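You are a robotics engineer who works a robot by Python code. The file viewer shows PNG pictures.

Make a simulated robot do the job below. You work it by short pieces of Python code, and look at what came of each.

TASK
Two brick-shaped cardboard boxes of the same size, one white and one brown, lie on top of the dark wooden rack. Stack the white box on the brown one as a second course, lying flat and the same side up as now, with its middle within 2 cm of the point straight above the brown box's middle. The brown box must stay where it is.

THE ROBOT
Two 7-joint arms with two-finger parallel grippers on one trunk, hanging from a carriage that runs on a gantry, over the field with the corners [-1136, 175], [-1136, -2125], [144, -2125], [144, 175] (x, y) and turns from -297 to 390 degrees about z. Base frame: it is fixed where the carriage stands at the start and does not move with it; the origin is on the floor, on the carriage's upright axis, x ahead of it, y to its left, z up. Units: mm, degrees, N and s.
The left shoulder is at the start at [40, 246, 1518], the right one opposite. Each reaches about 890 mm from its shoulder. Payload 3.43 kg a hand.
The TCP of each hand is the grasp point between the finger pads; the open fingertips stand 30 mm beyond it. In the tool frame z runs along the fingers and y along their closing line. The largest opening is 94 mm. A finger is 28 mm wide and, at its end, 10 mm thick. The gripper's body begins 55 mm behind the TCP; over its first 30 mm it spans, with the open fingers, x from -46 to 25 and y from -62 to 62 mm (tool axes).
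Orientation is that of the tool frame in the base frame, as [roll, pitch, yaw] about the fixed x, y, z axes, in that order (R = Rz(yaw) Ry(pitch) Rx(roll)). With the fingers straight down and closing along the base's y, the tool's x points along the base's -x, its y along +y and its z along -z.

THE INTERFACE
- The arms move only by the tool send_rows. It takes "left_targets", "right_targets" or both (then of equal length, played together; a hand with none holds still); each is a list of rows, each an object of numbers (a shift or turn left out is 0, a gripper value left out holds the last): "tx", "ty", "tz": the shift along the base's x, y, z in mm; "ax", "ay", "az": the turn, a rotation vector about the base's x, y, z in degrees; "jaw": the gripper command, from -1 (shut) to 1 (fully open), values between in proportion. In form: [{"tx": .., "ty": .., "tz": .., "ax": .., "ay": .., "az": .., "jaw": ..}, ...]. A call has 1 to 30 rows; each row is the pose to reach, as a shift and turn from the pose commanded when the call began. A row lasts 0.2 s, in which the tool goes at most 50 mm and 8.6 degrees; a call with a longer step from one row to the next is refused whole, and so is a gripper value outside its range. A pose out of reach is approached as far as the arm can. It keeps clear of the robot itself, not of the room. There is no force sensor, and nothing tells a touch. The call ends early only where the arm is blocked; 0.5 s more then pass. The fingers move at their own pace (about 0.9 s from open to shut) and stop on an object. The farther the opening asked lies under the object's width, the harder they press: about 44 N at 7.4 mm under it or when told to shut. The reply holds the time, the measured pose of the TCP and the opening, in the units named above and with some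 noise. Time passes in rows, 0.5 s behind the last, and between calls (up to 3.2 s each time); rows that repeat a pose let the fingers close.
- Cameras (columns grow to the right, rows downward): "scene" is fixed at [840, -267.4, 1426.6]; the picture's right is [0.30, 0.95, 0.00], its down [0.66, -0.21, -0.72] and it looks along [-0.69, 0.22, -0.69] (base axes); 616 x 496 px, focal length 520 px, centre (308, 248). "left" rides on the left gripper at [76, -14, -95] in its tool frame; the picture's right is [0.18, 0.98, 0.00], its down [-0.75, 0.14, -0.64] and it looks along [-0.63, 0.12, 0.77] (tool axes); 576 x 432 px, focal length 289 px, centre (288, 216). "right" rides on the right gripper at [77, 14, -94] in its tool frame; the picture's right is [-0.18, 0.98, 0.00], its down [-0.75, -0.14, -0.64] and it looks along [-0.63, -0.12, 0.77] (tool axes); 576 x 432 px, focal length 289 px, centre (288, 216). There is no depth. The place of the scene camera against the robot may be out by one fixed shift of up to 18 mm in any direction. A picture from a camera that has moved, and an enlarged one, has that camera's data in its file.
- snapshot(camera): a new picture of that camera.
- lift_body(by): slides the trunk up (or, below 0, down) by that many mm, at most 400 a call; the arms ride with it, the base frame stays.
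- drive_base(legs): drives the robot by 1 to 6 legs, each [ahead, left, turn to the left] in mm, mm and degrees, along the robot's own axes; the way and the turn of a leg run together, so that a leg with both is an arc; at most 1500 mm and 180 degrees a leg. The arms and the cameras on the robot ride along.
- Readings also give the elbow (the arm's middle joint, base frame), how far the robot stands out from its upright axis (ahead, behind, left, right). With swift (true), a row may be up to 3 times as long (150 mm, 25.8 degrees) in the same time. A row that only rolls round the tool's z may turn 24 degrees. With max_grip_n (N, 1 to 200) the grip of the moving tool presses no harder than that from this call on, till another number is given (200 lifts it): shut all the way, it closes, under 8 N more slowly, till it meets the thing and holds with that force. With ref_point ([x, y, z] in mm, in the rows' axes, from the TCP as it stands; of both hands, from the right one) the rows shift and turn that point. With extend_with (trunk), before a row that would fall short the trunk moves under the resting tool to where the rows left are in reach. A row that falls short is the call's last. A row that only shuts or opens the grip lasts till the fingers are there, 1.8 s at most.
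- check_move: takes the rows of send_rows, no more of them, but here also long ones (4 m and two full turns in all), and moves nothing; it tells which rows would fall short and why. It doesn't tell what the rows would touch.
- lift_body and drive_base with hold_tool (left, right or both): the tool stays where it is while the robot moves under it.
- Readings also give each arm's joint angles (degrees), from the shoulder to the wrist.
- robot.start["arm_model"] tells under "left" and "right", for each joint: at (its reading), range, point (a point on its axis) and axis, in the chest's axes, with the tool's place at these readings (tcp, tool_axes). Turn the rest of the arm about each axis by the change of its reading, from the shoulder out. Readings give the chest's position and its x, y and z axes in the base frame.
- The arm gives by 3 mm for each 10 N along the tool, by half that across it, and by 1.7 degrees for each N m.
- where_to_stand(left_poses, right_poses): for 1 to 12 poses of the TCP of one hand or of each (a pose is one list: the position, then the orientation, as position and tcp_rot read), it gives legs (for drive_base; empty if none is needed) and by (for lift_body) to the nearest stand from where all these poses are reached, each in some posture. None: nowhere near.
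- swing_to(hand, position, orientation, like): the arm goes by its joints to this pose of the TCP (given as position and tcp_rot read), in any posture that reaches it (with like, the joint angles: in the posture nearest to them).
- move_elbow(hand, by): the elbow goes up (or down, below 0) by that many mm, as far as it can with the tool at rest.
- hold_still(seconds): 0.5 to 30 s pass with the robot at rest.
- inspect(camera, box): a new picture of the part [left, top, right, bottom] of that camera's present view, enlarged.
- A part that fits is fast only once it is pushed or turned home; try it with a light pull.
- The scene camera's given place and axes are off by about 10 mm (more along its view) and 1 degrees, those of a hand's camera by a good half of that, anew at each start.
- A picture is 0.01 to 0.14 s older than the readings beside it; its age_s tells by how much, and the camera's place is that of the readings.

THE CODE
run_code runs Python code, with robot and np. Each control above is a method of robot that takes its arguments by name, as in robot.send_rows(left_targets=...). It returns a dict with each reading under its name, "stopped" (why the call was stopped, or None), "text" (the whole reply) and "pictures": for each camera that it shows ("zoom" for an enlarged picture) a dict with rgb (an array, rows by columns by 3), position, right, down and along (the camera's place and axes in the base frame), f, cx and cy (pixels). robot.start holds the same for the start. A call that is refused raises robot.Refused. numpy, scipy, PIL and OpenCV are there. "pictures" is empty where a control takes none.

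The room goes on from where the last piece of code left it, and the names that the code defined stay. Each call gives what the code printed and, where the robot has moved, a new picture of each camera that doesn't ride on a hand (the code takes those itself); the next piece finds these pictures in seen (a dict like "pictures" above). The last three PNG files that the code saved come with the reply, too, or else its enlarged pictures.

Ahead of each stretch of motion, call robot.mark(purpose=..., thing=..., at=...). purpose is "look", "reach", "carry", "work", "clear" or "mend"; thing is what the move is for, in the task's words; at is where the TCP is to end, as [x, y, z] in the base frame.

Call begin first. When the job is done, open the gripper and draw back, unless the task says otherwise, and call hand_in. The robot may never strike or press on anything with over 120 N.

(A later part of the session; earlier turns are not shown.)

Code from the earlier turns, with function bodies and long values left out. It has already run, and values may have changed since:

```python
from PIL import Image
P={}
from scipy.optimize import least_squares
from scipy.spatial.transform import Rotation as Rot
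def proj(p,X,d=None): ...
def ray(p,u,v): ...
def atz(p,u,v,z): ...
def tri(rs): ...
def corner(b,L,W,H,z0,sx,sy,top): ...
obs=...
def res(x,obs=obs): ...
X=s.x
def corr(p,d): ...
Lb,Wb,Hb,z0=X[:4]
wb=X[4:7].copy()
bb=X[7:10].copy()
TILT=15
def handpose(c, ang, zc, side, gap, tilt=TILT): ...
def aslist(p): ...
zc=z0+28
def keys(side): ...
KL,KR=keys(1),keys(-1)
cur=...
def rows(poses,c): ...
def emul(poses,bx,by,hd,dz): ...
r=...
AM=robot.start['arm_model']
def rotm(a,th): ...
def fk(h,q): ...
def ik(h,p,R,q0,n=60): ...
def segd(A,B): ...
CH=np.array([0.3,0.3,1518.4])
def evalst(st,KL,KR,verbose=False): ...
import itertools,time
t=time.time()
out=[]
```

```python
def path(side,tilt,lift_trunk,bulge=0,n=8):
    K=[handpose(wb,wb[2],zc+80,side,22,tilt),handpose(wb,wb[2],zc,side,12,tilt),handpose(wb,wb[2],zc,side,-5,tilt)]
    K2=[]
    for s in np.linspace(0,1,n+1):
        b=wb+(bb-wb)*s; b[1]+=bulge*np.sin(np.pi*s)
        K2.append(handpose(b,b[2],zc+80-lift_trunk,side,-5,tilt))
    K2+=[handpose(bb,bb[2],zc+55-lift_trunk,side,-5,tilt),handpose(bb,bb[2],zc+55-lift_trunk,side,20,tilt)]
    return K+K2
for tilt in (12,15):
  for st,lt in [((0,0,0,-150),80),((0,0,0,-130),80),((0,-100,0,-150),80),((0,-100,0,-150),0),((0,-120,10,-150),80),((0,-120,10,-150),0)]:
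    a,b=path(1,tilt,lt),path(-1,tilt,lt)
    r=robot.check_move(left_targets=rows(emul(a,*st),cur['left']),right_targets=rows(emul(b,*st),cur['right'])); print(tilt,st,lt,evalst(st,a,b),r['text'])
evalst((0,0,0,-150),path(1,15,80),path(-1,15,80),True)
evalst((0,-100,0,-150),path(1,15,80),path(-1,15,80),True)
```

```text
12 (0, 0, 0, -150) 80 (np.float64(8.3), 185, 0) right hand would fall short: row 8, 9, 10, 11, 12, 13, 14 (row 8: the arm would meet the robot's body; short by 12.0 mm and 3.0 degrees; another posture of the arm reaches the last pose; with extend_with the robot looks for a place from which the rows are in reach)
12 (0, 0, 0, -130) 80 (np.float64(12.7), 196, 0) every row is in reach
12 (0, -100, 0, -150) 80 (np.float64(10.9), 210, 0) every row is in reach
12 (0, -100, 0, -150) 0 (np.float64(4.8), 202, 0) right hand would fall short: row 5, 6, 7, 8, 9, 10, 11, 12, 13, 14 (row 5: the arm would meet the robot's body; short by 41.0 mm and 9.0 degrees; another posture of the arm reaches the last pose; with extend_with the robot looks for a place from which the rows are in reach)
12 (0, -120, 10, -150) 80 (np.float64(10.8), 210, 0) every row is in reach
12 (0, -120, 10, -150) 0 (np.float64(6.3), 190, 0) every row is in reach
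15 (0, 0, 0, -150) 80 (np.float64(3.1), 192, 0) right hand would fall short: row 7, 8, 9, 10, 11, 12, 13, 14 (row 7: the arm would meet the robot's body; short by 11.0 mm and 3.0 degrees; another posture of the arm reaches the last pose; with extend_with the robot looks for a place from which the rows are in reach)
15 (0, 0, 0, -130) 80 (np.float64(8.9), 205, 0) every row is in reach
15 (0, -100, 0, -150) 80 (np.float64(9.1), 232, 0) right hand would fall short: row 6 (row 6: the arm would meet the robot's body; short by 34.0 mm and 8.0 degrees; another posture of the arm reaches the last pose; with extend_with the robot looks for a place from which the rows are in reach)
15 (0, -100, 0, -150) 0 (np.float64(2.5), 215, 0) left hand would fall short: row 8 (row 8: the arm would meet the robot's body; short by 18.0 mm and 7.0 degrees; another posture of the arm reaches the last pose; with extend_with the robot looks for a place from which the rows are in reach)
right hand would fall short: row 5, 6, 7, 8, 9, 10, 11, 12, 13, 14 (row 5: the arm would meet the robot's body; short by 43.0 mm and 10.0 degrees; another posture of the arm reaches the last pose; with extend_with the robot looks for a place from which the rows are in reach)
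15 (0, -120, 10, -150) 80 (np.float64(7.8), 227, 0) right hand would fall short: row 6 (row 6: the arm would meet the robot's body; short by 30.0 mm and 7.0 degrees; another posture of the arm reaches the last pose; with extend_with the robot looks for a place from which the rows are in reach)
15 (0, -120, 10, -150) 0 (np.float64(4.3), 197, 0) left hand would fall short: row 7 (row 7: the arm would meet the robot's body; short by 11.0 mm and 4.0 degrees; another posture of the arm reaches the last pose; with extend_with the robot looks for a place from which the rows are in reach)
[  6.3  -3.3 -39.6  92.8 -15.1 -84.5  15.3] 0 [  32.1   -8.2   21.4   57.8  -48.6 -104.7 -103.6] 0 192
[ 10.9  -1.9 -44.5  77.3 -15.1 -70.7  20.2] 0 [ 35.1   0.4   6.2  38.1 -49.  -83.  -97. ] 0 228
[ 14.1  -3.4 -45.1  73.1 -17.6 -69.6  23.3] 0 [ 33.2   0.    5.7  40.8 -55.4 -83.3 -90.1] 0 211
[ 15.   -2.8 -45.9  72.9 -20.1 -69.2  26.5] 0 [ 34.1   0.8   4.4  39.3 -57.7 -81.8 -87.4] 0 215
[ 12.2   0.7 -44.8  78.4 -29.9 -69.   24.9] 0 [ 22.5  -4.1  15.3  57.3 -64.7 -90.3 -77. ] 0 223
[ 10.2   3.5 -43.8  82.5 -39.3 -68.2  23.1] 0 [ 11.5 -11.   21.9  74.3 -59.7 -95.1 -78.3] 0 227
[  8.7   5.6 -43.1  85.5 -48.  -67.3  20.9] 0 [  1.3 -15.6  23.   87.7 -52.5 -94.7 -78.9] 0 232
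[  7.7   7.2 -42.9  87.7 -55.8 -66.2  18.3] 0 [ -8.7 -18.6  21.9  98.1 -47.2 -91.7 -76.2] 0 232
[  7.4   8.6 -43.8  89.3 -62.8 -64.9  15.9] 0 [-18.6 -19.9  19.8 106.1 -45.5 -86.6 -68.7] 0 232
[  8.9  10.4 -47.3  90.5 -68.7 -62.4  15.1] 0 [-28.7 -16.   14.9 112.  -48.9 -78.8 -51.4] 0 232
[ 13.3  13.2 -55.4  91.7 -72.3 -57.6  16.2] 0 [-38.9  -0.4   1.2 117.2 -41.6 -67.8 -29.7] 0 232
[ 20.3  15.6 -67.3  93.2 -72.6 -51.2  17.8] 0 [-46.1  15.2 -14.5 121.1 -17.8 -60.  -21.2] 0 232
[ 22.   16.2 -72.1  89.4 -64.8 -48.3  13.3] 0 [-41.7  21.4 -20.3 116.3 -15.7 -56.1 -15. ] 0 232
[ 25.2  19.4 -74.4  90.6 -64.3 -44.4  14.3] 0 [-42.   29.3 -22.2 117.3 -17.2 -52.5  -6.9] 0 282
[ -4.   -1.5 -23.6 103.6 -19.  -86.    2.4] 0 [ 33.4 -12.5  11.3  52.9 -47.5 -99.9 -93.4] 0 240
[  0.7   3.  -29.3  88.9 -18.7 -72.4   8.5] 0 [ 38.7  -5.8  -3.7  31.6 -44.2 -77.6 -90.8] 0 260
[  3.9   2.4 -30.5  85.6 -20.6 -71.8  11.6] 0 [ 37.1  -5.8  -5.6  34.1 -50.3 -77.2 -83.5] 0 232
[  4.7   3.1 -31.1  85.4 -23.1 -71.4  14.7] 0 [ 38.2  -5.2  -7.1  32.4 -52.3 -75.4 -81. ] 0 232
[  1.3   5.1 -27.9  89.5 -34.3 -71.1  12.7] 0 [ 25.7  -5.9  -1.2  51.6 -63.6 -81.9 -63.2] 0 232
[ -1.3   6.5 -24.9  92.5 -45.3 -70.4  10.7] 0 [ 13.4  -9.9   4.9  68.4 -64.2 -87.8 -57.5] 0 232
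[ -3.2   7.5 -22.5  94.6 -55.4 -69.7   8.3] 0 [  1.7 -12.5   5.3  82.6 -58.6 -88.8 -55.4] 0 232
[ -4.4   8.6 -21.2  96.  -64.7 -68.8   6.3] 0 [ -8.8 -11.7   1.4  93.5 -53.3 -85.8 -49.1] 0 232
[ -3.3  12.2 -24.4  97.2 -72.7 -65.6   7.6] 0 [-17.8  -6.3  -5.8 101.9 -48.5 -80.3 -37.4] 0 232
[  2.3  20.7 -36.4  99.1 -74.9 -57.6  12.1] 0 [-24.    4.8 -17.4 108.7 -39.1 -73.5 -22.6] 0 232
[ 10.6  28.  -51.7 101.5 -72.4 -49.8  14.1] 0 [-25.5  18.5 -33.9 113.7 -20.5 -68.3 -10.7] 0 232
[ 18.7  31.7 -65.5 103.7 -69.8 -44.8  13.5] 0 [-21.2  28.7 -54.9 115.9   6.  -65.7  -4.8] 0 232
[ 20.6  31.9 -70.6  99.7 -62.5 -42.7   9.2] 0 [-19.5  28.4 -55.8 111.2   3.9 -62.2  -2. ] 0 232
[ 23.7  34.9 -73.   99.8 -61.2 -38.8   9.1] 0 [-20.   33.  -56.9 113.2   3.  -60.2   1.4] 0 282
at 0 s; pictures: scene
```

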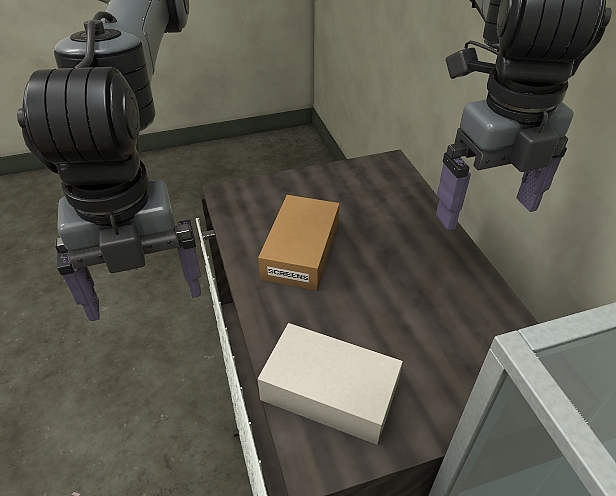

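```python
for tilt in (6,9):
  for st,lt in [((0,0,0,-120),0),((0,0,0,-140),0),((0,0,0,-120),80),((0,0,0,-140),80),((0,0,0,-160),80)]:
    a,b=path(1,tilt,lt,n=16),path(-1,tilt,lt,n=16)
    r=robot.check_move(left_targets=rows(emul(a,*st),cur['left']),right_targets=rows(emul(b,*st),cur['right'])); print(tilt,st,lt,evalst(st,a,b),r['text'][:330])
evalst((0,0,0,-120),path(1,7,0),path(-1,7,0),True)
```

```text
6 (0, 0, 0, -120) 0 (np.float64(12.8), 162, 0) left hand would fall short: row 4 (row 4: the arm would meet the robot's body; short by 18.0 mm and 0.0 degrees; another posture of the arm reaches the last pose; with extend_with the robot looks for a place from which the rows are in reach)
6 (0, 0, 0, -140) 0 (np.float64(11.4), 152, 0) left hand would fall short: row 4 (row 4: the arm would meet the robot's body; short by 39.0 mm and 0.0 degrees; another posture of the arm reaches the last pose; with extend_with the robot looks for a place from which the rows are in reach)
6 (0, 0, 0, -120) 80 (np.float64(13.5), 165, 0) every row is in reach
6 (0, 0, 0, -140) 80 (np.float64(13.5), 165, 0) every row is in reach
6 (0, 0, 0, -160) 80 (np.float64(11.8), 165, 0) left hand would fall short: row 3 (row 3: the arm would meet the robot's body; short by 9.0 mm and 0.0 degrees; another posture of the arm reaches the last pose; with extend_with the robot looks for a place from which the rows are in reach)
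9 (0, 0, 0, -120) 0 (np.float64(10.4), 169, 0) every row is in reach
9 (0, 0, 0, -140) 0 (np.float64(10.2), 158, 0) left hand would fall short: row 4 (row 4: the arm would meet the robot's body; short by 5.0 mm and 0.0 degrees; another posture of the arm reaches the last pose; with extend_with the robot looks for a place from which the rows are in reach)
9 (0, 0, 0, -120) 80 (np.float64(15.5), 188, 0) every row is in reach
9 (0, 0, 0, -140) 80 (np.float64(14.1), 184, 0) every row is in reach
9 (0, 0, 0, -160) 80 (np.float64(10.5), 175, 0) every row is in reach
[  9.5  -7.1 -38.6  83.1 -14.8 -87.9  14.2] 0 [ 27.9  -3.4   9.4  59.7 -51.8 -94.5 -94.6] 0 189
[ 14.8  -7.1 -42.6  65.2 -15.7 -73.3  18.7] 0 [ 31.6   3.6  -7.9  42.1 -46.2 -73.2 -91.2] 0 204
[ 18.4  -8.8 -43.2  60.1 -18.5 -71.5  22.1] 0 [ 29.6   3.6  -9.1  45.5 -50.5 -73.5 -85.6] 0 173
[ 14.9  -9.6 -37.4  75.7 -25.1 -85.8  23.9] 0 [ 25.8  -5.5  10.8  62.5 -62.1 -96.6 -84.9] 0 165
[ 10.1  -7.8 -35.6  82.  -31.9 -87.6  18.2] 0 [  14.8  -10.1   13.5   78.8  -52.2 -100.8  -88. ] 0 171
[  5.5  -6.8 -33.6  87.3 -37.1 -89.1  10.9] 0 [   4.7  -12.    11.5   91.6  -41.4 -101.2  -88.9] 0 173
[  1.   -6.2 -31.9  91.8 -40.2 -90.6   1.7] 0 [ -5.1 -12.1   7.8 101.9 -30.9 -99.8 -87.5] 0 173
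[ -3.3  -5.8 -31.   95.9 -41.2 -92.   -9. ] 0 [-14.7 -10.5   3.1 110.5 -21.  -97.3 -83.9] 0 173
[ -7.3  -5.2 -30.9  99.5 -40.6 -93.2 -20.4] 0 [-24.   -7.5  -2.2 117.5 -12.3 -93.7 -77.9] 0 173
[-10.8  -4.2 -31.7 102.6 -38.9 -94.1 -31.8] 0 [-32.7  -2.7  -8.1 123.2  -4.9 -88.9 -68.7] 0 173
[-13.7  -2.8 -33.4 105.3 -36.9 -94.9 -42.5] 0 [-40.    5.5 -15.6 127.4   2.1 -83.2 -55.5] 0 173
[-16.   -1.  -35.9 107.4 -34.9 -95.5 -52.1] 0 [-42.7  19.9 -28.1 130.1  12.3 -77.5 -37.3] 0 173
[-14.    1.4 -38.2 103.6 -32.1 -91.1 -52. ] 0 [-42.9  17.3 -25.7 125.7   8.5 -74.1 -36.9] 0 173
[-15.5   1.  -33.6 104.9 -31.3 -91.5 -57.5] 0 [-48.2  15.2 -18.2 127.3  -0.8 -71.7 -34.7] 0 223
at 0 s; pictures: scene
```

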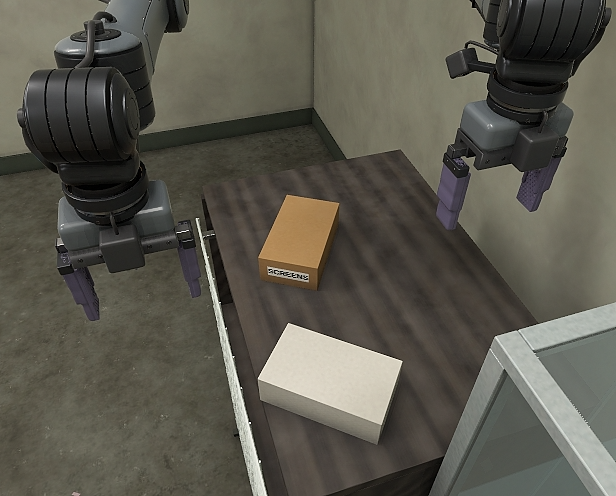

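```python
TILT=10
from scipy.spatial.transform import Slerp
def meas(r,h): return np.array(r[h+'_position']),Rot.from_euler('xyz',r[h+'_tcp_rot'],degrees=True)
def prof(n,ramp=0.25):
    t=(np.arange(n)+0.5)/n; v=np.minimum(1,np.minimum(t,1-t)/ramp); return np.cumsum(v)/v.sum()
def interp(a,b,ss):
    rv=(b[1]*a[1].inv()).as_rotvec()
    return [(a[0]+(b[0]-a[0])*s,Rot.from_rotvec(rv*s)*a[1]) for s in ss]
cmd={h:meas(robot.start,h) for h in('left','right')}
def go(PL,PR,check=True,**kw):
    rl,rr=rows(PL,cmd['left']),rows(PR,cmd['right'])
    if check:
        c=robot.check_move(left_targets=rl,right_targets=rr)
        if 'every row' not in c['text']: print('NOT SENT',c['text']); return None
    r=robot.send_rows(left_targets=rl,right_targets=rr,**kw)
    print(r['text']); print('stopped',r['stopped'])
    cmd['left'],cmd['right']=PL[-1],PR[-1]
    for h in cmd:
        m=meas(r,h); print(h,'err',np.round(m[0]-cmd[h][0],1),np.round((m[1]*cmd[h][1].inv()).as_rotvec(degrees=True),1))
    return r
def shots(tag,cams=('left','right')):
    for c in cams:
        p=robot.snapshot(camera=c)['pictures'][c]; P[c+tag]=p
        Image.fromarray(p['rgb']).resize((p['rgb'].shape[1]*2,p['rgb'].shape[0]*2),Image.LANCZOS).save(f'{c}{tag}.png')
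hl,hr=handpose(wb,wb[2],zc+165,1,15,TILT),handpose(wb,wb[2],zc+165,-1,15,TILT)
ss=prof(21,0.18)
robot.mark(purpose='reach',thing='white box',at=[float(v) for v in handpose(wb,wb[2],zc,-1,0,TILT)[0]])
r=go(interp(cmd['left'],hl,ss),interp(cmd['right'],hr,ss))
if r: shots('1')
```

```text
t: 4.7
left_position: [406.5, -74.1, 967.9]
left_tcp_rot: [179.9, 10.0, 140.6]
left_gripper_width: 93.9
left_joint angles: [10.4, -5.1, -41.5, 78.0, -13.0, -78.8, 15.3]
left_elbow: [124.3, 194.1, 1195.6]
right_position: [538.5, -183.5, 967.2]
right_tcp_rot: [-179.8, 9.9, -39.8]
right_gripper_width: 94.0
right_joint angles: [30.2, -0.6, 5.3, 49.7, -50.2, -86.5, -94.4]
right_elbow: [237.2, -246.6, 1239.7]
left joints allow a turn about the tool's z of: [320.0, -50.0]
right joints allow a turn about the tool's z of: [360.0, -180.0]
trunk travel left (down, up): [-752.0, 29.0]
robot x, y, heading: [0.5, 2.3, 0.0]
stands out: [626.0, 94.0, 310.0, 317.0]
chest position: [0.3, 0.3, 1518.6]
chest axes: [[1.0, 0.0, 0.0], [0.0, 1.0, 0.0], [0.0, 0.0, 1.0]]
stopped None
left err [-1.8  1.7 -0.2] [ 0.1 -0.1  0.4]
right err [ 0.   0.7 -0.9] [ 0.1 -0.2 -0.1]
at 5 s; pictures: scene, left1.png, right1.png
```

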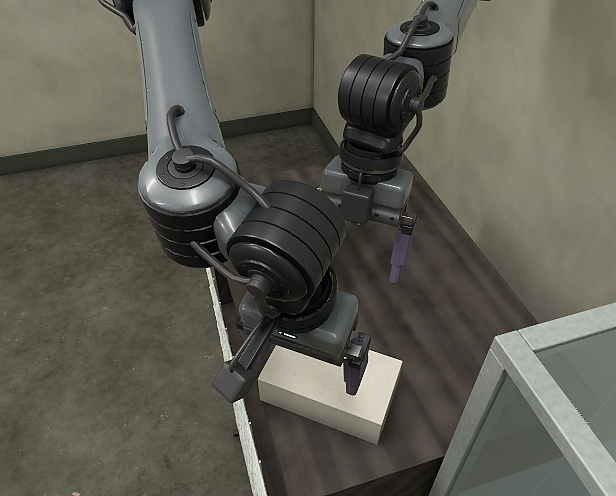

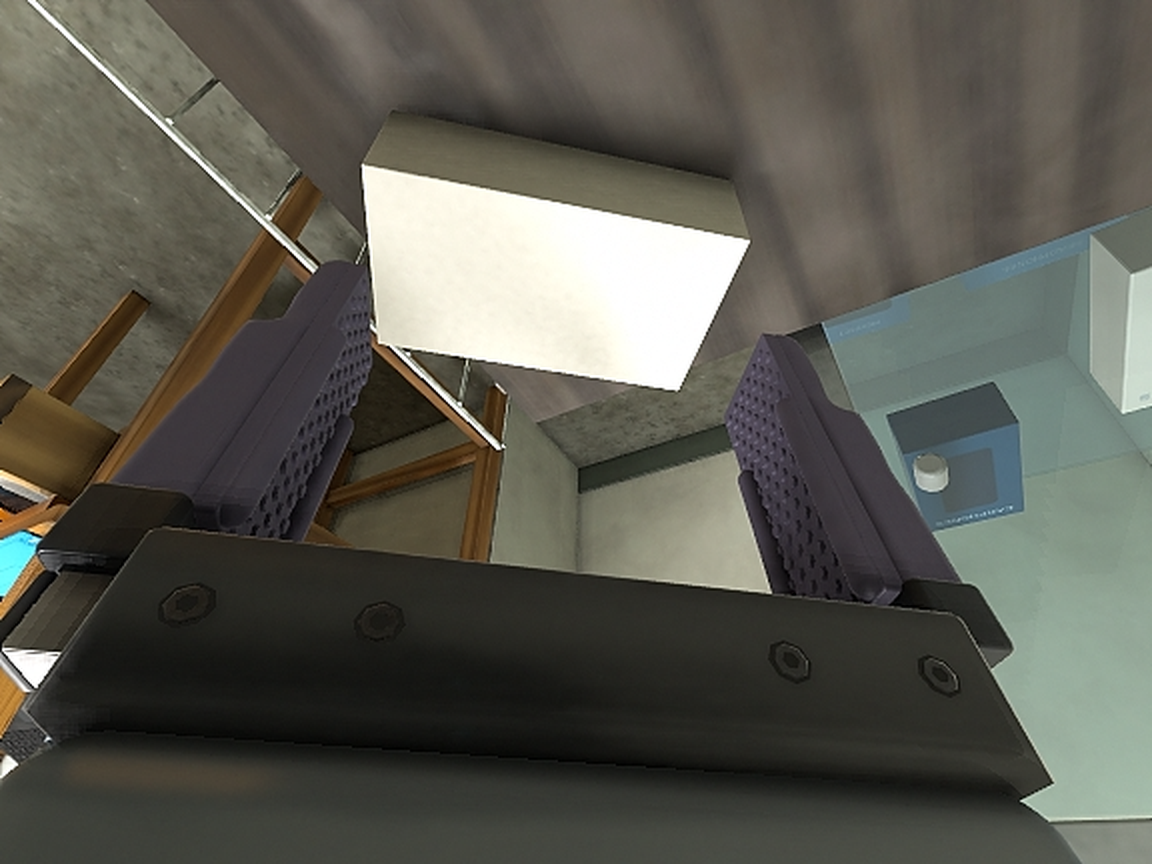

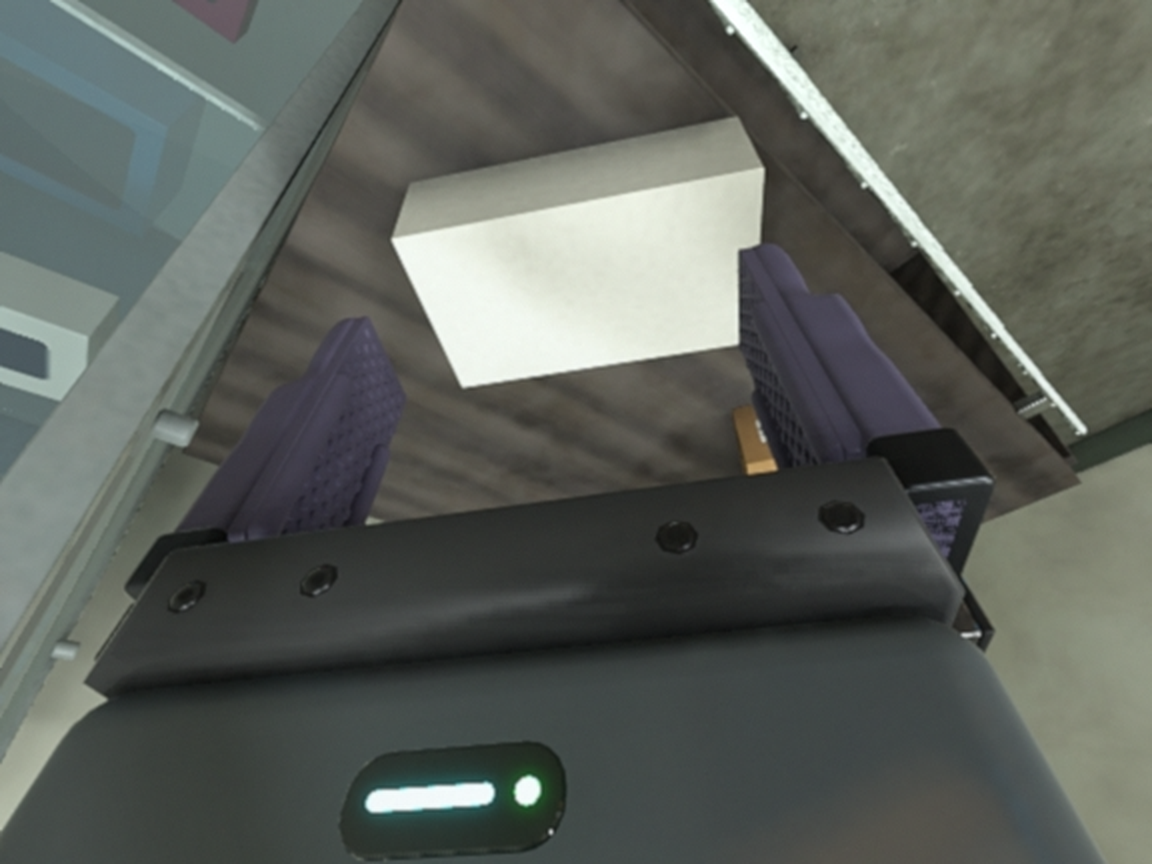

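```python
def projc(p,Xp,d):
    M=np.array([p['right'],p['down'],p['along']])
    v=(np.atleast_2d(Xp)-p['position'])@M.T-d[:3]
    v=Rot.from_rotvec(np.radians(d[3:6])).apply(v)
    return np.c_[p['cx']+p['f']*v[:,0]/v[:,2],p['cy']+p['f']*v[:,1]/v[:,2]]
h2=lambda u,v:(u/2,v/2)
obs2=obs+[('l',P['left1'],'w',(-1,1,1),h2(362,164)),('l',P['left1'],'w',(1,1,1),h2(750,241)),('l',P['left1'],'w',(1,-1,1),h2(679,391)),('l',P['left1'],'w',(-1,-1,1),h2(378,343)),('l',P['left1'],'w',(-1,1,0),h2(392,111)),('l',P['left1'],'w',(1,1,0),h2(733,181)),
('r',P['right1'],'w',(1,-1,1),h2(392,239)),('r',P['right1'],'w',(-1,-1,1),h2(764,167)),('r',P['right1'],'w',(1,1,1),h2(463,387)),('r',P['right1'],'w',(1,-1,0),h2(410,183)),('r',P['right1'],'w',(-1,-1,0),h2(738,117)),
('r',P['right1'],'b',(1,1,0),h2(733,409))]
def res2(x,obs):
    L,W,H,z0=x[:4];B={'w':x[4:7],'b':x[7:10]};D={'s':x[10:16],'l':x[16:22],'r':x[22:28]}
    r=[]
    for c,p,b,k,uv in obs:
        r+=list((projc(p,corner(B[b],L,W,H,z0,*k),D[c])[0]-np.array(uv))/(1.0 if c=='s' else 0.7))
    r+=list(D['s']/np.array([8,8,12,.7,.7,.7]))+list(D['l']/np.array([3,3,5,.4,.4,.4]))+list(D['r']/np.array([3,3,5,.4,.4,.4]))
    return np.array(r)
s=least_squares(res2,np.r_[X[:10],np.zeros(18)],args=(obs2,))
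print(s.x);print(s.fun);print(np.sqrt(np.diag(np.linalg.inv(s.jac.T@s.jac))))
X2=s.x
rr_=robot.snapshot(camera='left'); print(rr_['text'])
for h,c,dd in(('left','left1',X2[16:22]),('right','right1',X2[22:28])):
    m=meas(r,h)
    tips=m[0]+m[1].apply(np.array([[14,-47,30],[-14,-47,30],[14,47,30],[-14,47,30.]]))
    print(h,2*projc(P[c],tips,dd).ravel(),2*projc(P[c],tips,np.zeros(6)).ravel())
```

```text
[ 167.3   98.3   53.3  757.6  471.2 -129.3   49.9  193.4  -85.8  -31.8   -9.7    7.4   24.2    0.2    0.1   -0.    -0.2   -2.     1.4    0.1   -0.2   -0.3
    5.2    4.5   -3.4   -0.     0.    -0.4]
[ 0.2 -0.9  0.7  0.6  0.1 -0.2  0.   0.9  0.1 -0.1 -0.7 -0.   0.1 -0.9  0.5 -0.8  0.4  1.3  0.2  0.5  0.2  0.2 -0.  -0.   0.1  0.6 -1.3 -0.7  0.1  0.4 -0.1
  0.   0.9 -0.1  0.1 -0.4 -0.2  0.   0.4 -0.6 -0.4  0.1 -0.   0.8 -0.2 -0.4 -0.4  0.4  0.2  0.3  0.7  0.3 -0.   0.1 -0.1  0.1 -0.  -0.7 -1.2 -0.6 -1.2  0.9
  2.   0.2  0.1 -0.1 -0.1 -0.7  0.3  0.3 -0.5 -0.6  1.7  1.5 -0.7 -0.   0.1 -0.9]
[0.6 0.4 0.4 2.2 0.5 0.4 0.2 1.1 1.  0.2 2.8 2.4 3.4 0.1 0.2 0.2 1.5 2.1 2.  0.3 0.3 0.2 1.4 1.9 2.2 0.2 0.2 0.2]
taken
left [369.6 270.  374.7 375.  776.6 336.8 734.7 426.4] [374.  263.2 378.2 368.  776.3 331.4 734.7 420.9]
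right [361.6 324.7 403.5 410.6 739.4 255.9 740.6 356.1] [377.8 338.8 418.3 425.1 767.1 272.1 764.5 372.7]
at 5 s; pictures: none, as the robot has not moved
```

```python
Lb,Wb,Hb,z0=X2[:4]; wb=X2[4:7].copy(); bb=X2[7:10].copy(); zc=z0+27
robot.mark(purpose='reach',thing='white box',at=[float(v) for v in handpose(wb,wb[2],zc,-1,0,TILT)[0]])
r=robot.lift_body(by=-110); print(r['text'])
for h in cmd:
    cmd[h]=(cmd[h][0]+np.array([0,0,-110.]),cmd[h][1])
    m=meas(r,h); print(h,'err',np.round(m[0]-cmd[h][0],1),np.round((m[1]*cmd[h][1].inv()).as_rotvec(degrees=True),1))
shots('2')
```

```text
t: 6.6
left_position: [407.7, -75.4, 858.7]
left_tcp_rot: [179.9, 10.0, 140.6]
left_gripper_width: 93.9
left_joint angles: [10.3, -5.2, -41.5, 77.9, -12.6, -78.8, 15.0]
left_elbow: [123.2, 193.8, 1082.2]
right_position: [538.2, -182.8, 857.3]
right_tcp_rot: [-179.8, 9.9, -39.9]
right_gripper_width: 94.0
right_joint angles: [30.1, -0.6, 5.3, 49.7, -49.8, -86.4, -94.6]
right_elbow: [235.7, -246.2, 1131.2]
trunk travel left (down, up): [-642.0, 139.0]
robot x, y, heading: [0.5, 2.3, 0.0]
stands out: [626.0, 94.0, 310.0, 317.0]
chest position: [-0.2, 0.5, 1408.8]
chest axes: [[1.0, 0.0, 0.0001], [0.0, 1.0, -0.0001], [-0.0001, 0.0001, 1.0]]
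left err [-0.6  0.4  0.6] [ 0.1 -0.1  0.4]
right err [-0.3  1.4 -0.8] [ 0.1 -0.2 -0.2]
at 7 s; pictures: scene, left2.png, right2.png
```

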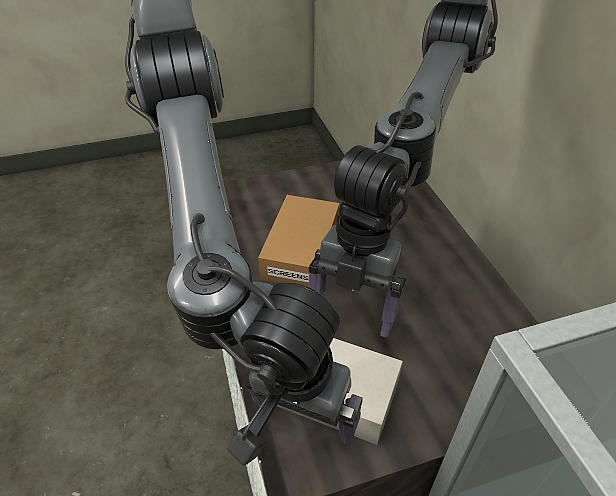

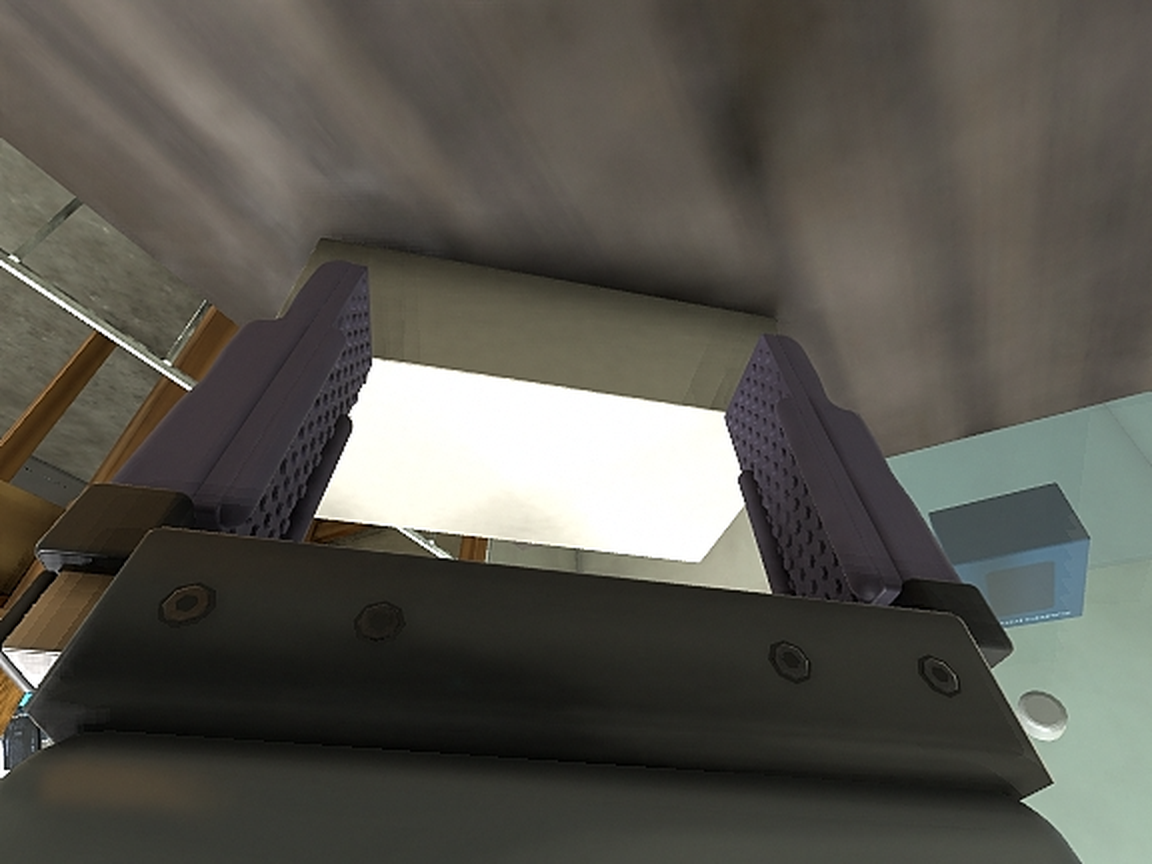

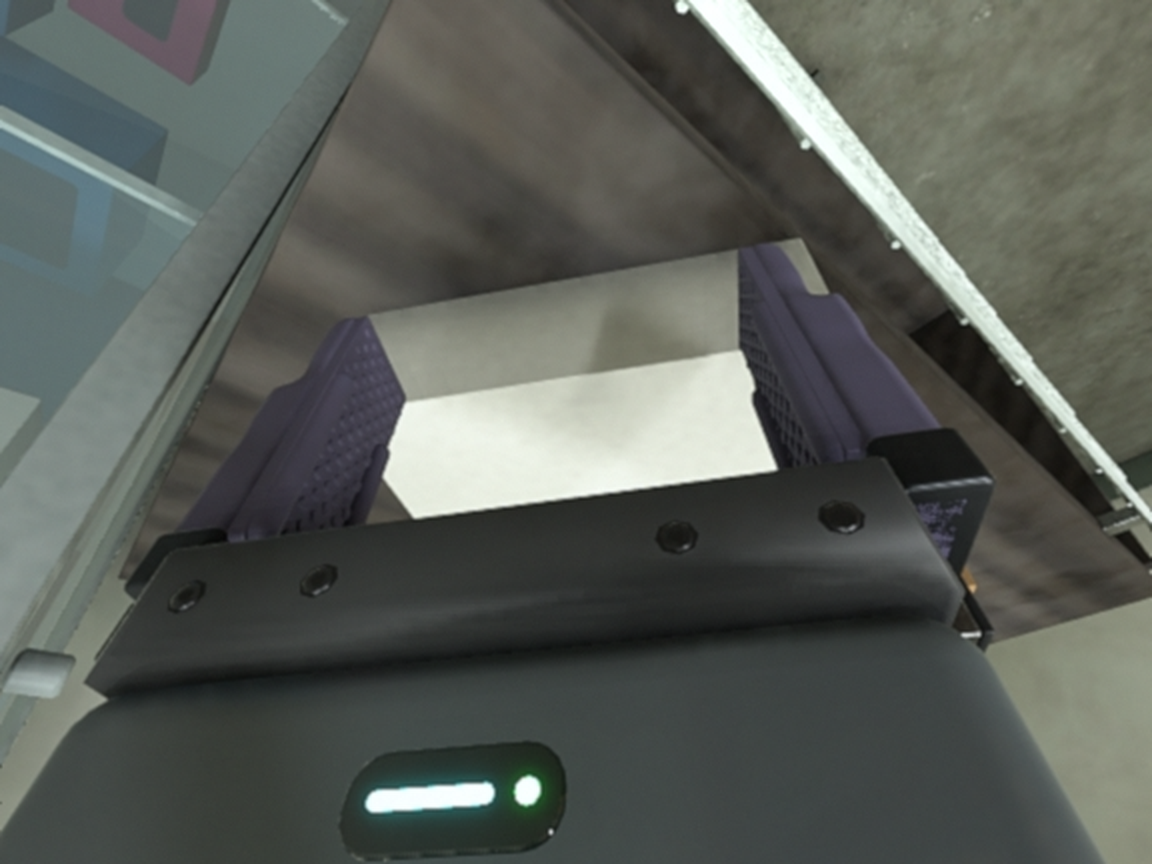

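```python
obs3=obs2+[('l',P['left2'],'w',(-1,1,0),h2(320,238)),('l',P['left2'],'w',(1,1,0),h2(777,319)),('l',P['left2'],'w',(1,-1,1),h2(701,562)),('r',P['right2'],'w',(-1,-1,0),h2(802,239))]
s=least_squares(res2,X2,args=(obs3,)); print(s.x); print(s.fun[-26:]); X3=s.x
for c,dd,sy in(('left2',X3[16:22],1),('right2',X3[22:28],-1)):
    e=np.array([corner(X3[4:7],*X3[:4],sx,sy,1) for sx in(-0.6,0.6)]); print(c,2*projc(P[c],e,dd).ravel())
Lb,Wb,Hb,z0=X3[:4]; wb=X3[4:7].copy(); bb=X3[7:10].copy(); zc=z0+27
SQ=5
def grasp_path(side):
    a=cmd['left' if side>0 else 'right']
    b=handpose(wb,wb[2],zc+4,side,9,TILT)
    out=interp(a,b,[0.12,0.35,0.6,0.83,1.0])
    out+=[handpose(wb,wb[2],zc+dz,side,g,TILT) for dz,g in[(0.5,6),(0,3),(0,0.5),(0,-1.5),(0,-3.5),(0,-SQ),(0,-SQ)]]
    return out
def carry(side,lt,n=12):
    out=[handpose(wb,wb[2],zc+75-lt,side,-SQ,TILT)]
    for s_ in np.linspace(0,1,n+1)[1:]:
        b=wb+(bb-wb)*s_; out.append(handpose(b,b[2],zc+75-lt,side,-SQ,TILT))
    out+=[handpose(bb,bb[2],zc+Hb-lt,side,-SQ,TILT),handpose(bb,bb[2],zc+Hb-lt,side,15,TILT),handpose(bb,bb[2],zc+Hb-lt+70,side,25,TILT)]
    return out
for lt in (0,75):
    c=robot.check_move(left_targets=rows(grasp_path(1)+carry(1,lt),cmd['left']),right_targets=rows(grasp_path(-1)+carry(-1,lt),cmd['right'])); print(lt,c['text'])
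```

```text
[ 167.6   98.4   53.4  757.3  471.2 -128.9   50.   192.8  -85.7  -31.7   -8.9    7.2   23.1    0.2    0.1    0.    -0.8   -2.1    1.9    0.1   -0.4   -0.2
    6.8    5.5   -4.8   -0.     0.3   -0.2]
[ 0.9  0.5 -1.5 -0.4 -0.2  0.4  2.1  0.5 -1.1  0.9  1.9  0.2  0.2  0.1 -0.3 -0.7  0.4  0.1 -0.9 -0.6  2.3  1.8 -1.  -0.1  0.7 -0.5]
left2 [384.3 359.3 709.5 408.6]
right2 [742.2 354.3 432.  402.7]
0 every row is in reach
75 every row is in reach
at 7 s; pictures: scene
```

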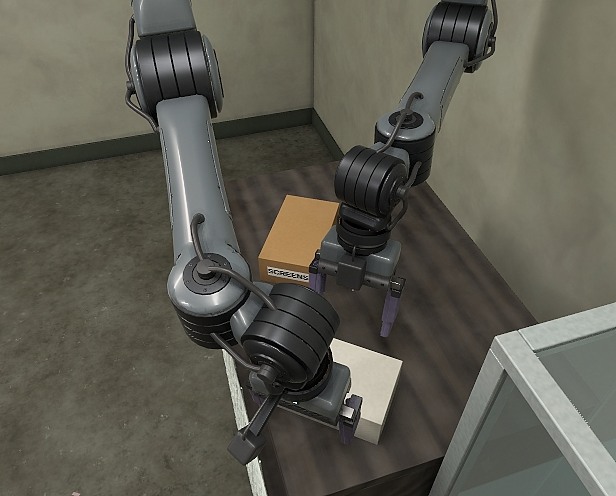

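```python
robot.mark(purpose='reach',thing='white box',at=[float(v) for v in handpose(wb,wb[2],zc,-1,-SQ,TILT)[0]])
r=go(grasp_path(1),grasp_path(-1))
def state(r):
    cps=[]
    for h in('left','right'):
        m=meas(r,h); cps.append(m[0]+m[1].apply([-14,0,30.]))
    d=cps[0]-cps[1]; print('contacts',cps,'mid',(cps[0]+cps[1])/2,'span',round(np.linalg.norm(d[:2]),1),'ang',round(np.degrees(np.arctan2(d[1],d[0]))-90,1))
    return cps
if r: state(r); shots('3')
```

```text
t: 9.0
left_position: [419.1, -84.8, 810.2]
left_tcp_rot: [179.9, 9.1, 139.9]
left_gripper_width: 93.9
left_joint angles: [14.8, -7.8, -43.0, 63.7, -11.0, -70.4, 14.3]
left_elbow: [147.5, 179.8, 1092.7]
right_position: [524.8, -171.6, 812.3]
right_tcp_rot: [-179.7, 9.3, -40.0]
right_gripper_width: 94.0
right_joint angles: [28.9, 1.3, -3.1, 44.9, -43.7, -76.9, -95.6]
right_elbow: [230.2, -250.9, 1128.8]
left joints allow a turn about the tool's z of: [310.0, -10.0]
right joints allow a turn about the tool's z of: [360.0, -180.0]
trunk travel left (down, up): [-642.0, 139.0]
robot x, y, heading: [0.5, 2.3, 0.0]
stands out: [609.0, 94.0, 311.0, 307.0]
chest position: [-0.3, 0.5, 1408.7]
chest axes: [[1.0, 0.0, 0.0001], [0.0, 1.0, 0.0], [-0.0001, 0.0, 1.0]]
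stopped None
left err [-3.6  3.5 -1.2] [ 0.7  0.6 -0.1]
right err [ 5.2 -2.1  0.9] [-0.2 -0.7 -0.1]
contacts [array([433.3, -96.7, 782.8]), array([ 510.6, -159.5,  785. ])] mid [ 472.  -128.1  783.9] span 99.5 ang 50.9
at 9 s; pictures: scene, left3.png, right3.png
```

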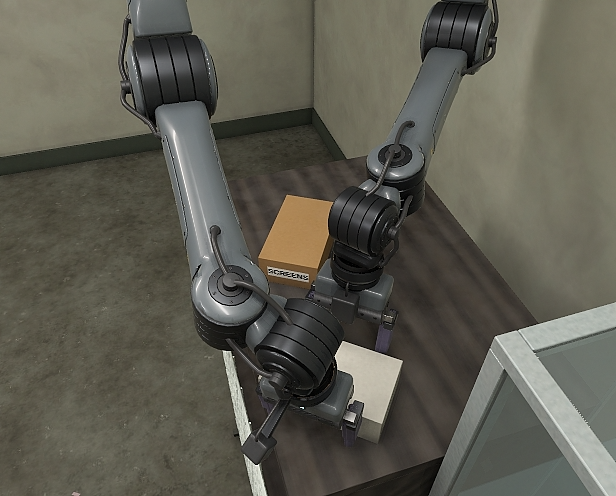

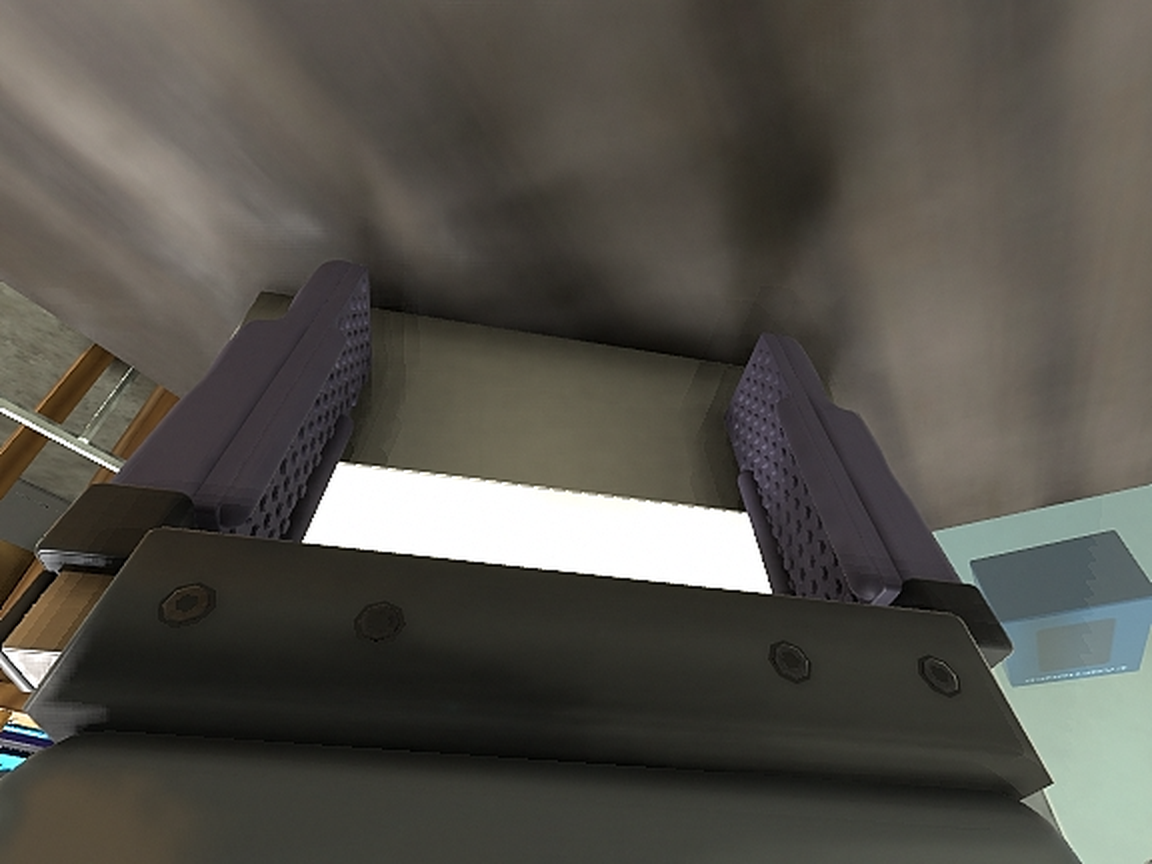

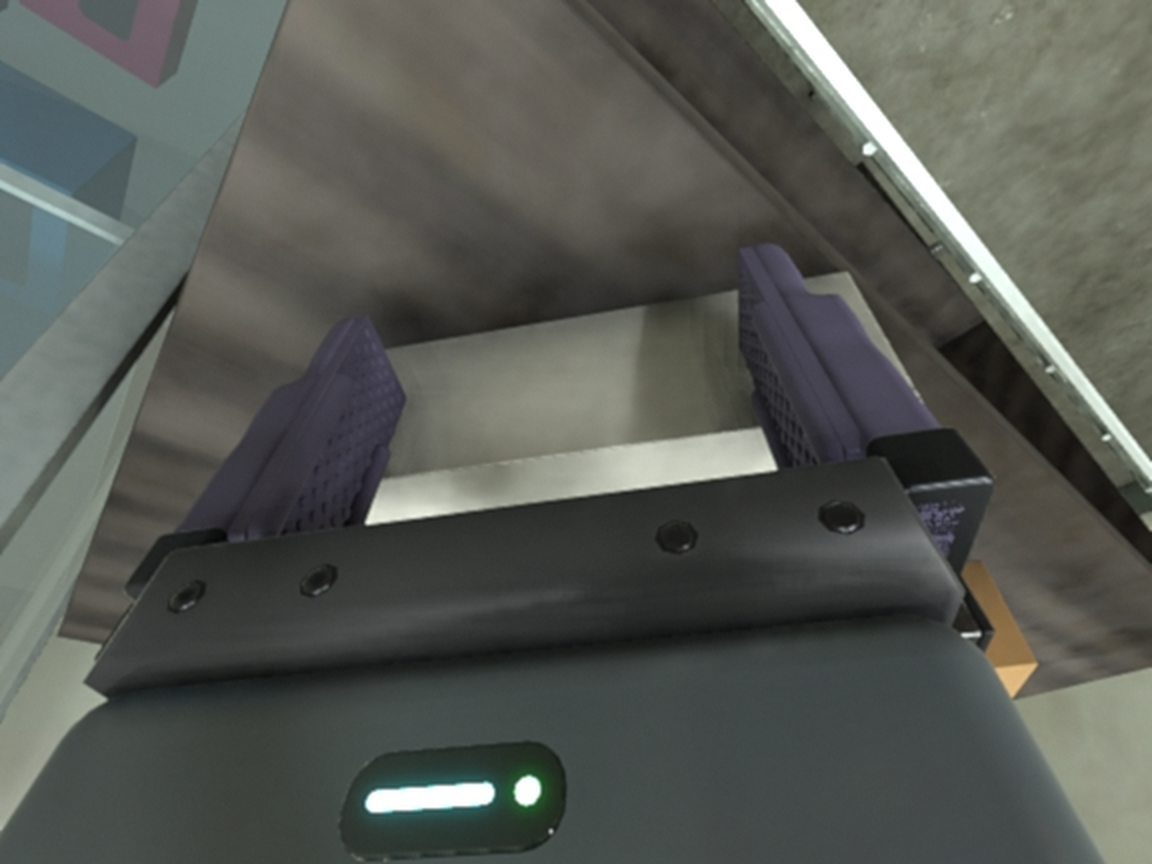

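```python
robot.mark(purpose='carry',thing='white box',at=[float(v) for v in handpose(bb,bb[2],zc+Hb,-1,-SQ,TILT)[0]])
r=robot.lift_body(by=80); print(r['text'])
for h in cmd:
    cmd[h]=(cmd[h][0]+np.array([0,0,80.]),cmd[h][1])
    m=meas(r,h); print(h,'err',np.round(m[0]-cmd[h][0],1),np.round((m[1]*cmd[h][1].inv()).as_rotvec(degrees=True),1))
state(r); shots('4')
```

```text
t: 10.5
left_position: [421.6, -87.1, 891.4]
left_tcp_rot: [179.7, 9.9, 139.9]
left_gripper_width: 93.9
left_joint angles: [15.1, -7.9, -43.2, 63.8, -11.2, -69.8, 14.8]
left_elbow: [149.0, 180.7, 1173.2]
right_position: [518.5, -168.6, 890.5]
right_tcp_rot: [-179.9, 10.1, -39.9]
right_gripper_width: 94.0
right_joint angles: [28.4, 0.8, -2.3, 45.1, -43.4, -77.6, -96.3]
right_elbow: [227.7, -248.6, 1204.6]
trunk travel left (down, up): [-722.0, 60.0]
robot x, y, heading: [0.5, 2.3, 0.0]
stands out: [606.0, 94.0, 311.0, 305.0]
chest position: [-0.9, 0.9, 1487.8]
chest axes: [[1.0, 0.0, -0.0002], [0.0, 1.0, 0.0], [0.0002, 0.0, 1.0]]
left err [-1.1  1.2 -0. ] [ 0.3 -0.1 -0.1]
right err [-1.1  0.9 -0.9] [0.1 0.  0. ]
contacts [array([436.2, -99.2, 864.3]), array([ 503.9, -156.3,  863.4])] mid [ 470.1 -127.8  863.8] span 88.6 ang 49.8
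at 11 s; pictures: scene, left4.png, right4.png
```

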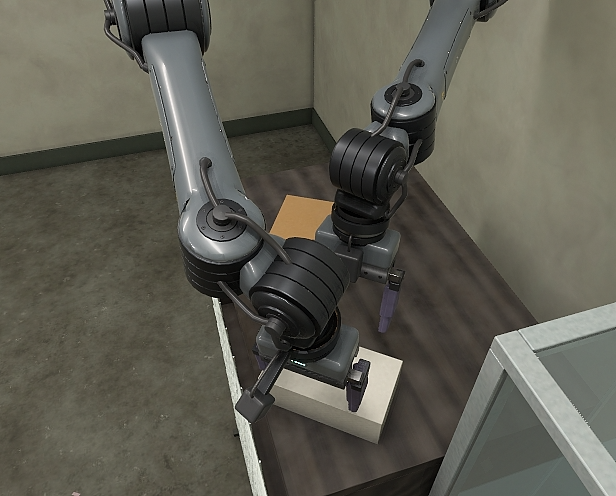

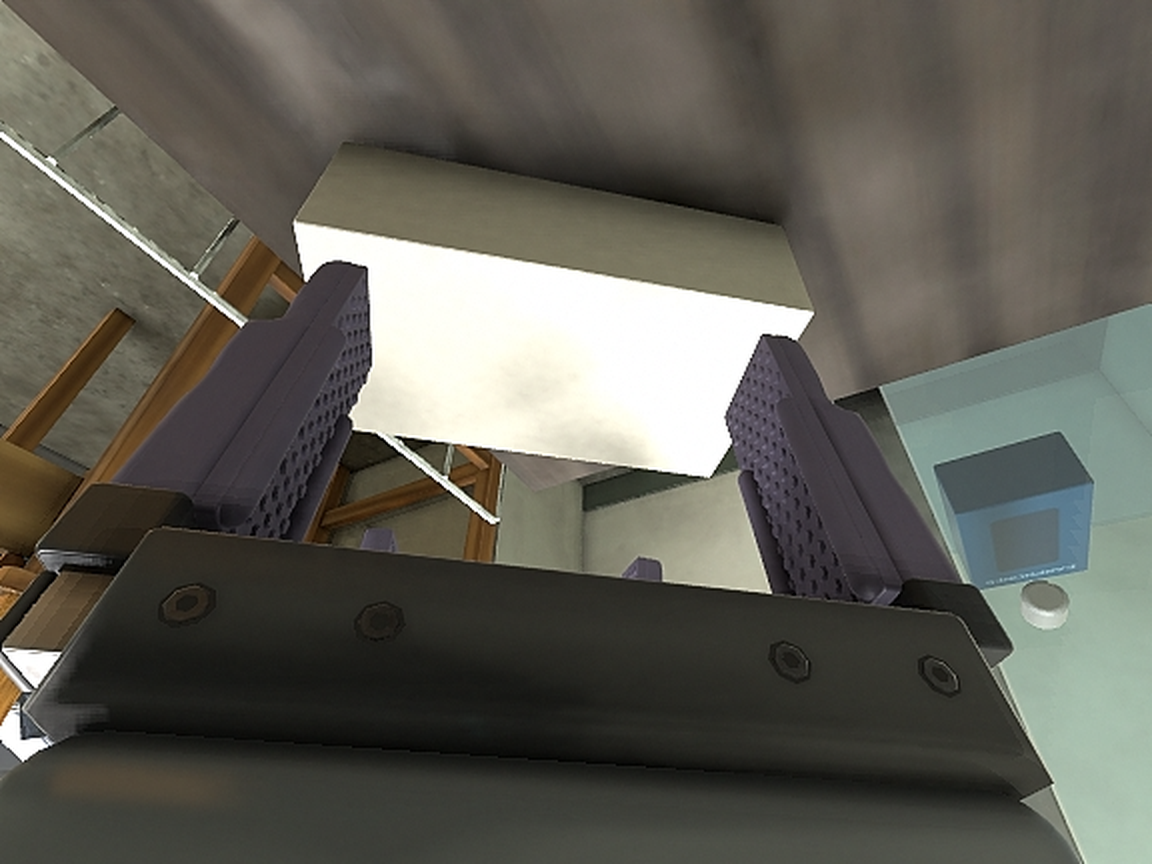

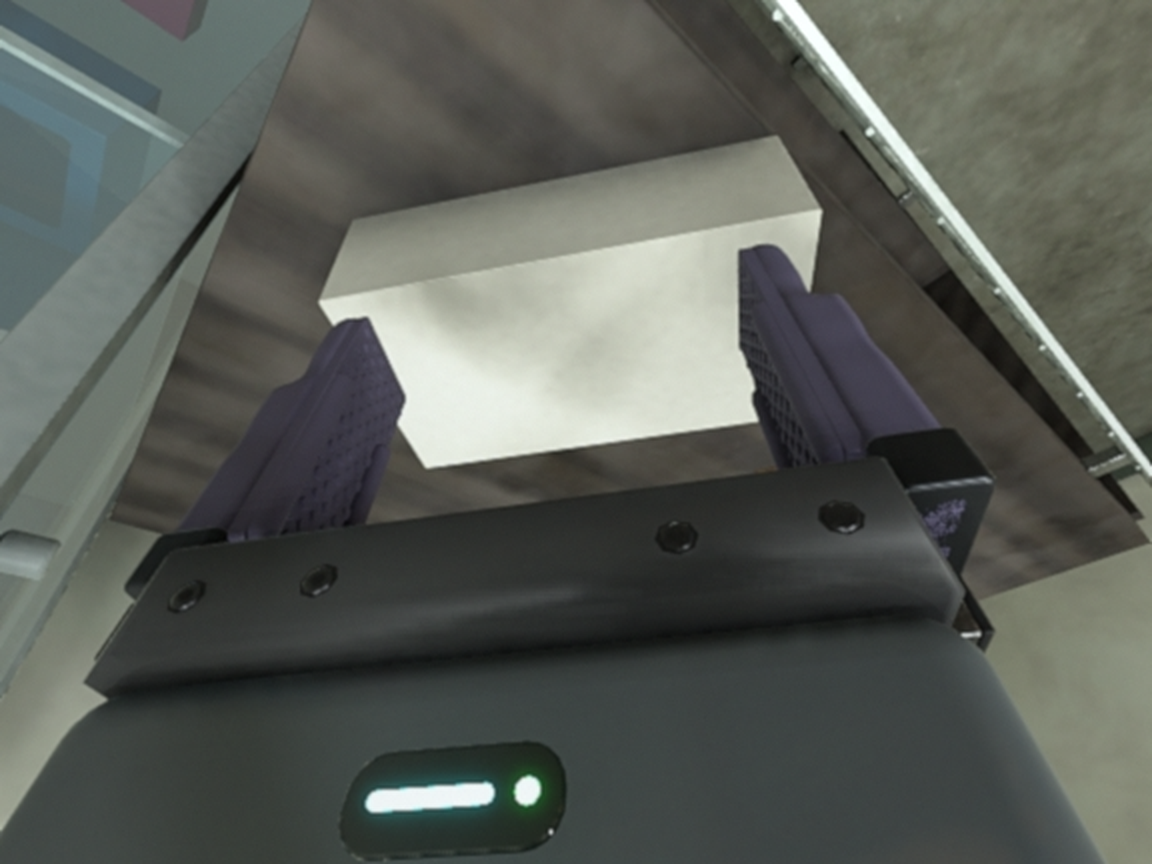

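```python
o4=[('l',P['left4'],(-1,1,1),h2(294,222)),('l',P['left4'],(1,1,1),h2(814,313)),('l',P['left4'],(1,-1,1),h2(711,477)),('l',P['left4'],(-1,1,0),h2(344,142)),('l',P['left4'],(1,1,0),h2(782,225)),
('r',P['right4'],(1,-1,1),h2(319,301)),('r',P['right4'],(-1,-1,1),h2(823,209)),('r',P['right4'],(1,1,1),h2(427,468)),('r',P['right4'],(1,-1,0),h2(353,220)),('r',P['right4'],(-1,-1,0),h2(778,136))]
DD={'s':X3[10:16],'l':X3[16:22],'r':X3[22:28]}
def fitbox(o,b0,z):
    f=lambda x:np.concatenate([projc(p,corner(x[:3],Lb,Wb,Hb,x[3],*k),DD[c])[0]-np.array(uv) for c,p,k,uv in o])
    s=least_squares(f,np.r_[b0,z]); return s.x,s.fun
print(fitbox(o4,wb,z0),wb,z0)
Q={'left':([14.8,-7.8,-43.0,63.7,-11.0,-70.4,14.3],[15.1,-7.9,-43.2,63.8,-11.2,-69.8,14.8]),'right':([28.9,1.3,-3.1,44.9,-43.7,-76.9,-95.6],[28.4,0.8,-2.3,45.1,-43.4,-77.6,-96.3])}
np.set_printoptions(precision=2)
for h,sd in(('left',1),('right',-1)):
    a,b=fk(h,Q[h][0]),fk(h,Q[h][1])
    print(h,'FK diff',a[0]-b[0],Rot.from_matrix(a[1]@b[1].T).as_rotvec(degrees=True))
    cp=b[0]+b[1]@np.array([-14,0,30.]); F=sd*np.array([-np.sin(np.radians(50)),np.cos(np.radians(50)),0])
    print(' torque per N',np.cross(b[3],cp-b[2])@F/1000,' dq',np.array(Q[h][0])-Q[h][1])
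```

```text
(array([ 470.8, -129. ,   50.1,  758.1]), array([-0.8, -1.4,  0.4, -1. , -0.8,  0.8, -0.4, -0.7,  0. ,  0.5, -1.4,  0.5,  0. , -0.3, -0.4,  0.6, -1.1, -0.1,  0.3, -1.3])) [ 471.2 -128.9   50. ] 757.3105127833937
left FK diff [-3.2   4.19 -3.39] [ 0.68  0.66 -0.04]
 torque per N [-0.48  0.38 -0.05 -0.3  -0.04 -0.21 -0.  ]  dq [-0.3  0.1  0.2 -0.1  0.2 -0.6 -0.5]
right FK diff [ 4.6  -2.71  2.04] [-0.35 -0.69 -0.06]
 torque per N [0.48 0.53 0.14 0.25 0.12 0.02 0.  ]  dq [ 0.5  0.5 -0.8 -0.2 -0.3  0.7  0.7]
at 11 s; pictures: none, as the robot has not moved
```

```python
np.set_printoptions(precision=1)
def full(side,tilt,sq,n=12,up=72,bulge=0):
    out=[handpose(wb,wb[2],zc+40,side,10,tilt),handpose(wb,wb[2],zc,side,6,tilt),handpose(wb,wb[2],zc,side,-sq,tilt),handpose(wb,wb[2],zc+25,side,-sq,tilt)]
    for s_ in np.linspace(0,1,n+1)[1:]:
        b=wb+(bb-wb)*s_; b[1]+=bulge*np.sin(np.pi*s_)
        out.append(handpose(b,b[2],zc+min(up,25+(up-25)*s_/0.3),side,-sq,tilt))
    out+=[handpose(bb,bb[2],zc+Hb,side,-sq,tilt),handpose(bb,bb[2],zc+Hb,side,12,tilt),handpose(bb,bb[2],zc+Hb+80,side,20,tilt)]
    return out
import re
t=time.time()
for dz in (-60,-80):
  for tl in (11,14,17):
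    for tr in (8,11,14):
        c=robot.check_move(left_targets=rows(emul(full(1,tl,13),0,0,0,dz),cmd['left']),right_targets=rows(emul(full(-1,tr,13),0,0,0,dz),cmd['right']))
        print(dz,tl,tr,re.sub(r'; (another|the last|with ext)[^)]*\)',')',c['text']).replace('\n',' | '))
print(time.time()-t)
```

```text
-60 11 8 every row is in reach
-60 11 11 every row is in reach
-60 11 14 every row is in reach
-60 14 8 every row is in reach
-60 14 11 every row is in reach
-60 14 14 every row is in reach
-60 17 8 every row is in reach
-60 17 11 every row is in reach
-60 17 14 every row is in reach
-80 11 8 every row is in reach
-80 11 11 every row is in reach
-80 11 14 every row is in reach
-80 14 8 every row is in reach
-80 14 11 every row is in reach
-80 14 14 every row is in reach
-80 17 8 every row is in reach
-80 17 11 every row is in reach
-80 17 14 every row is in reach
9.04344630241394
at 11 s; pictures: scene
```

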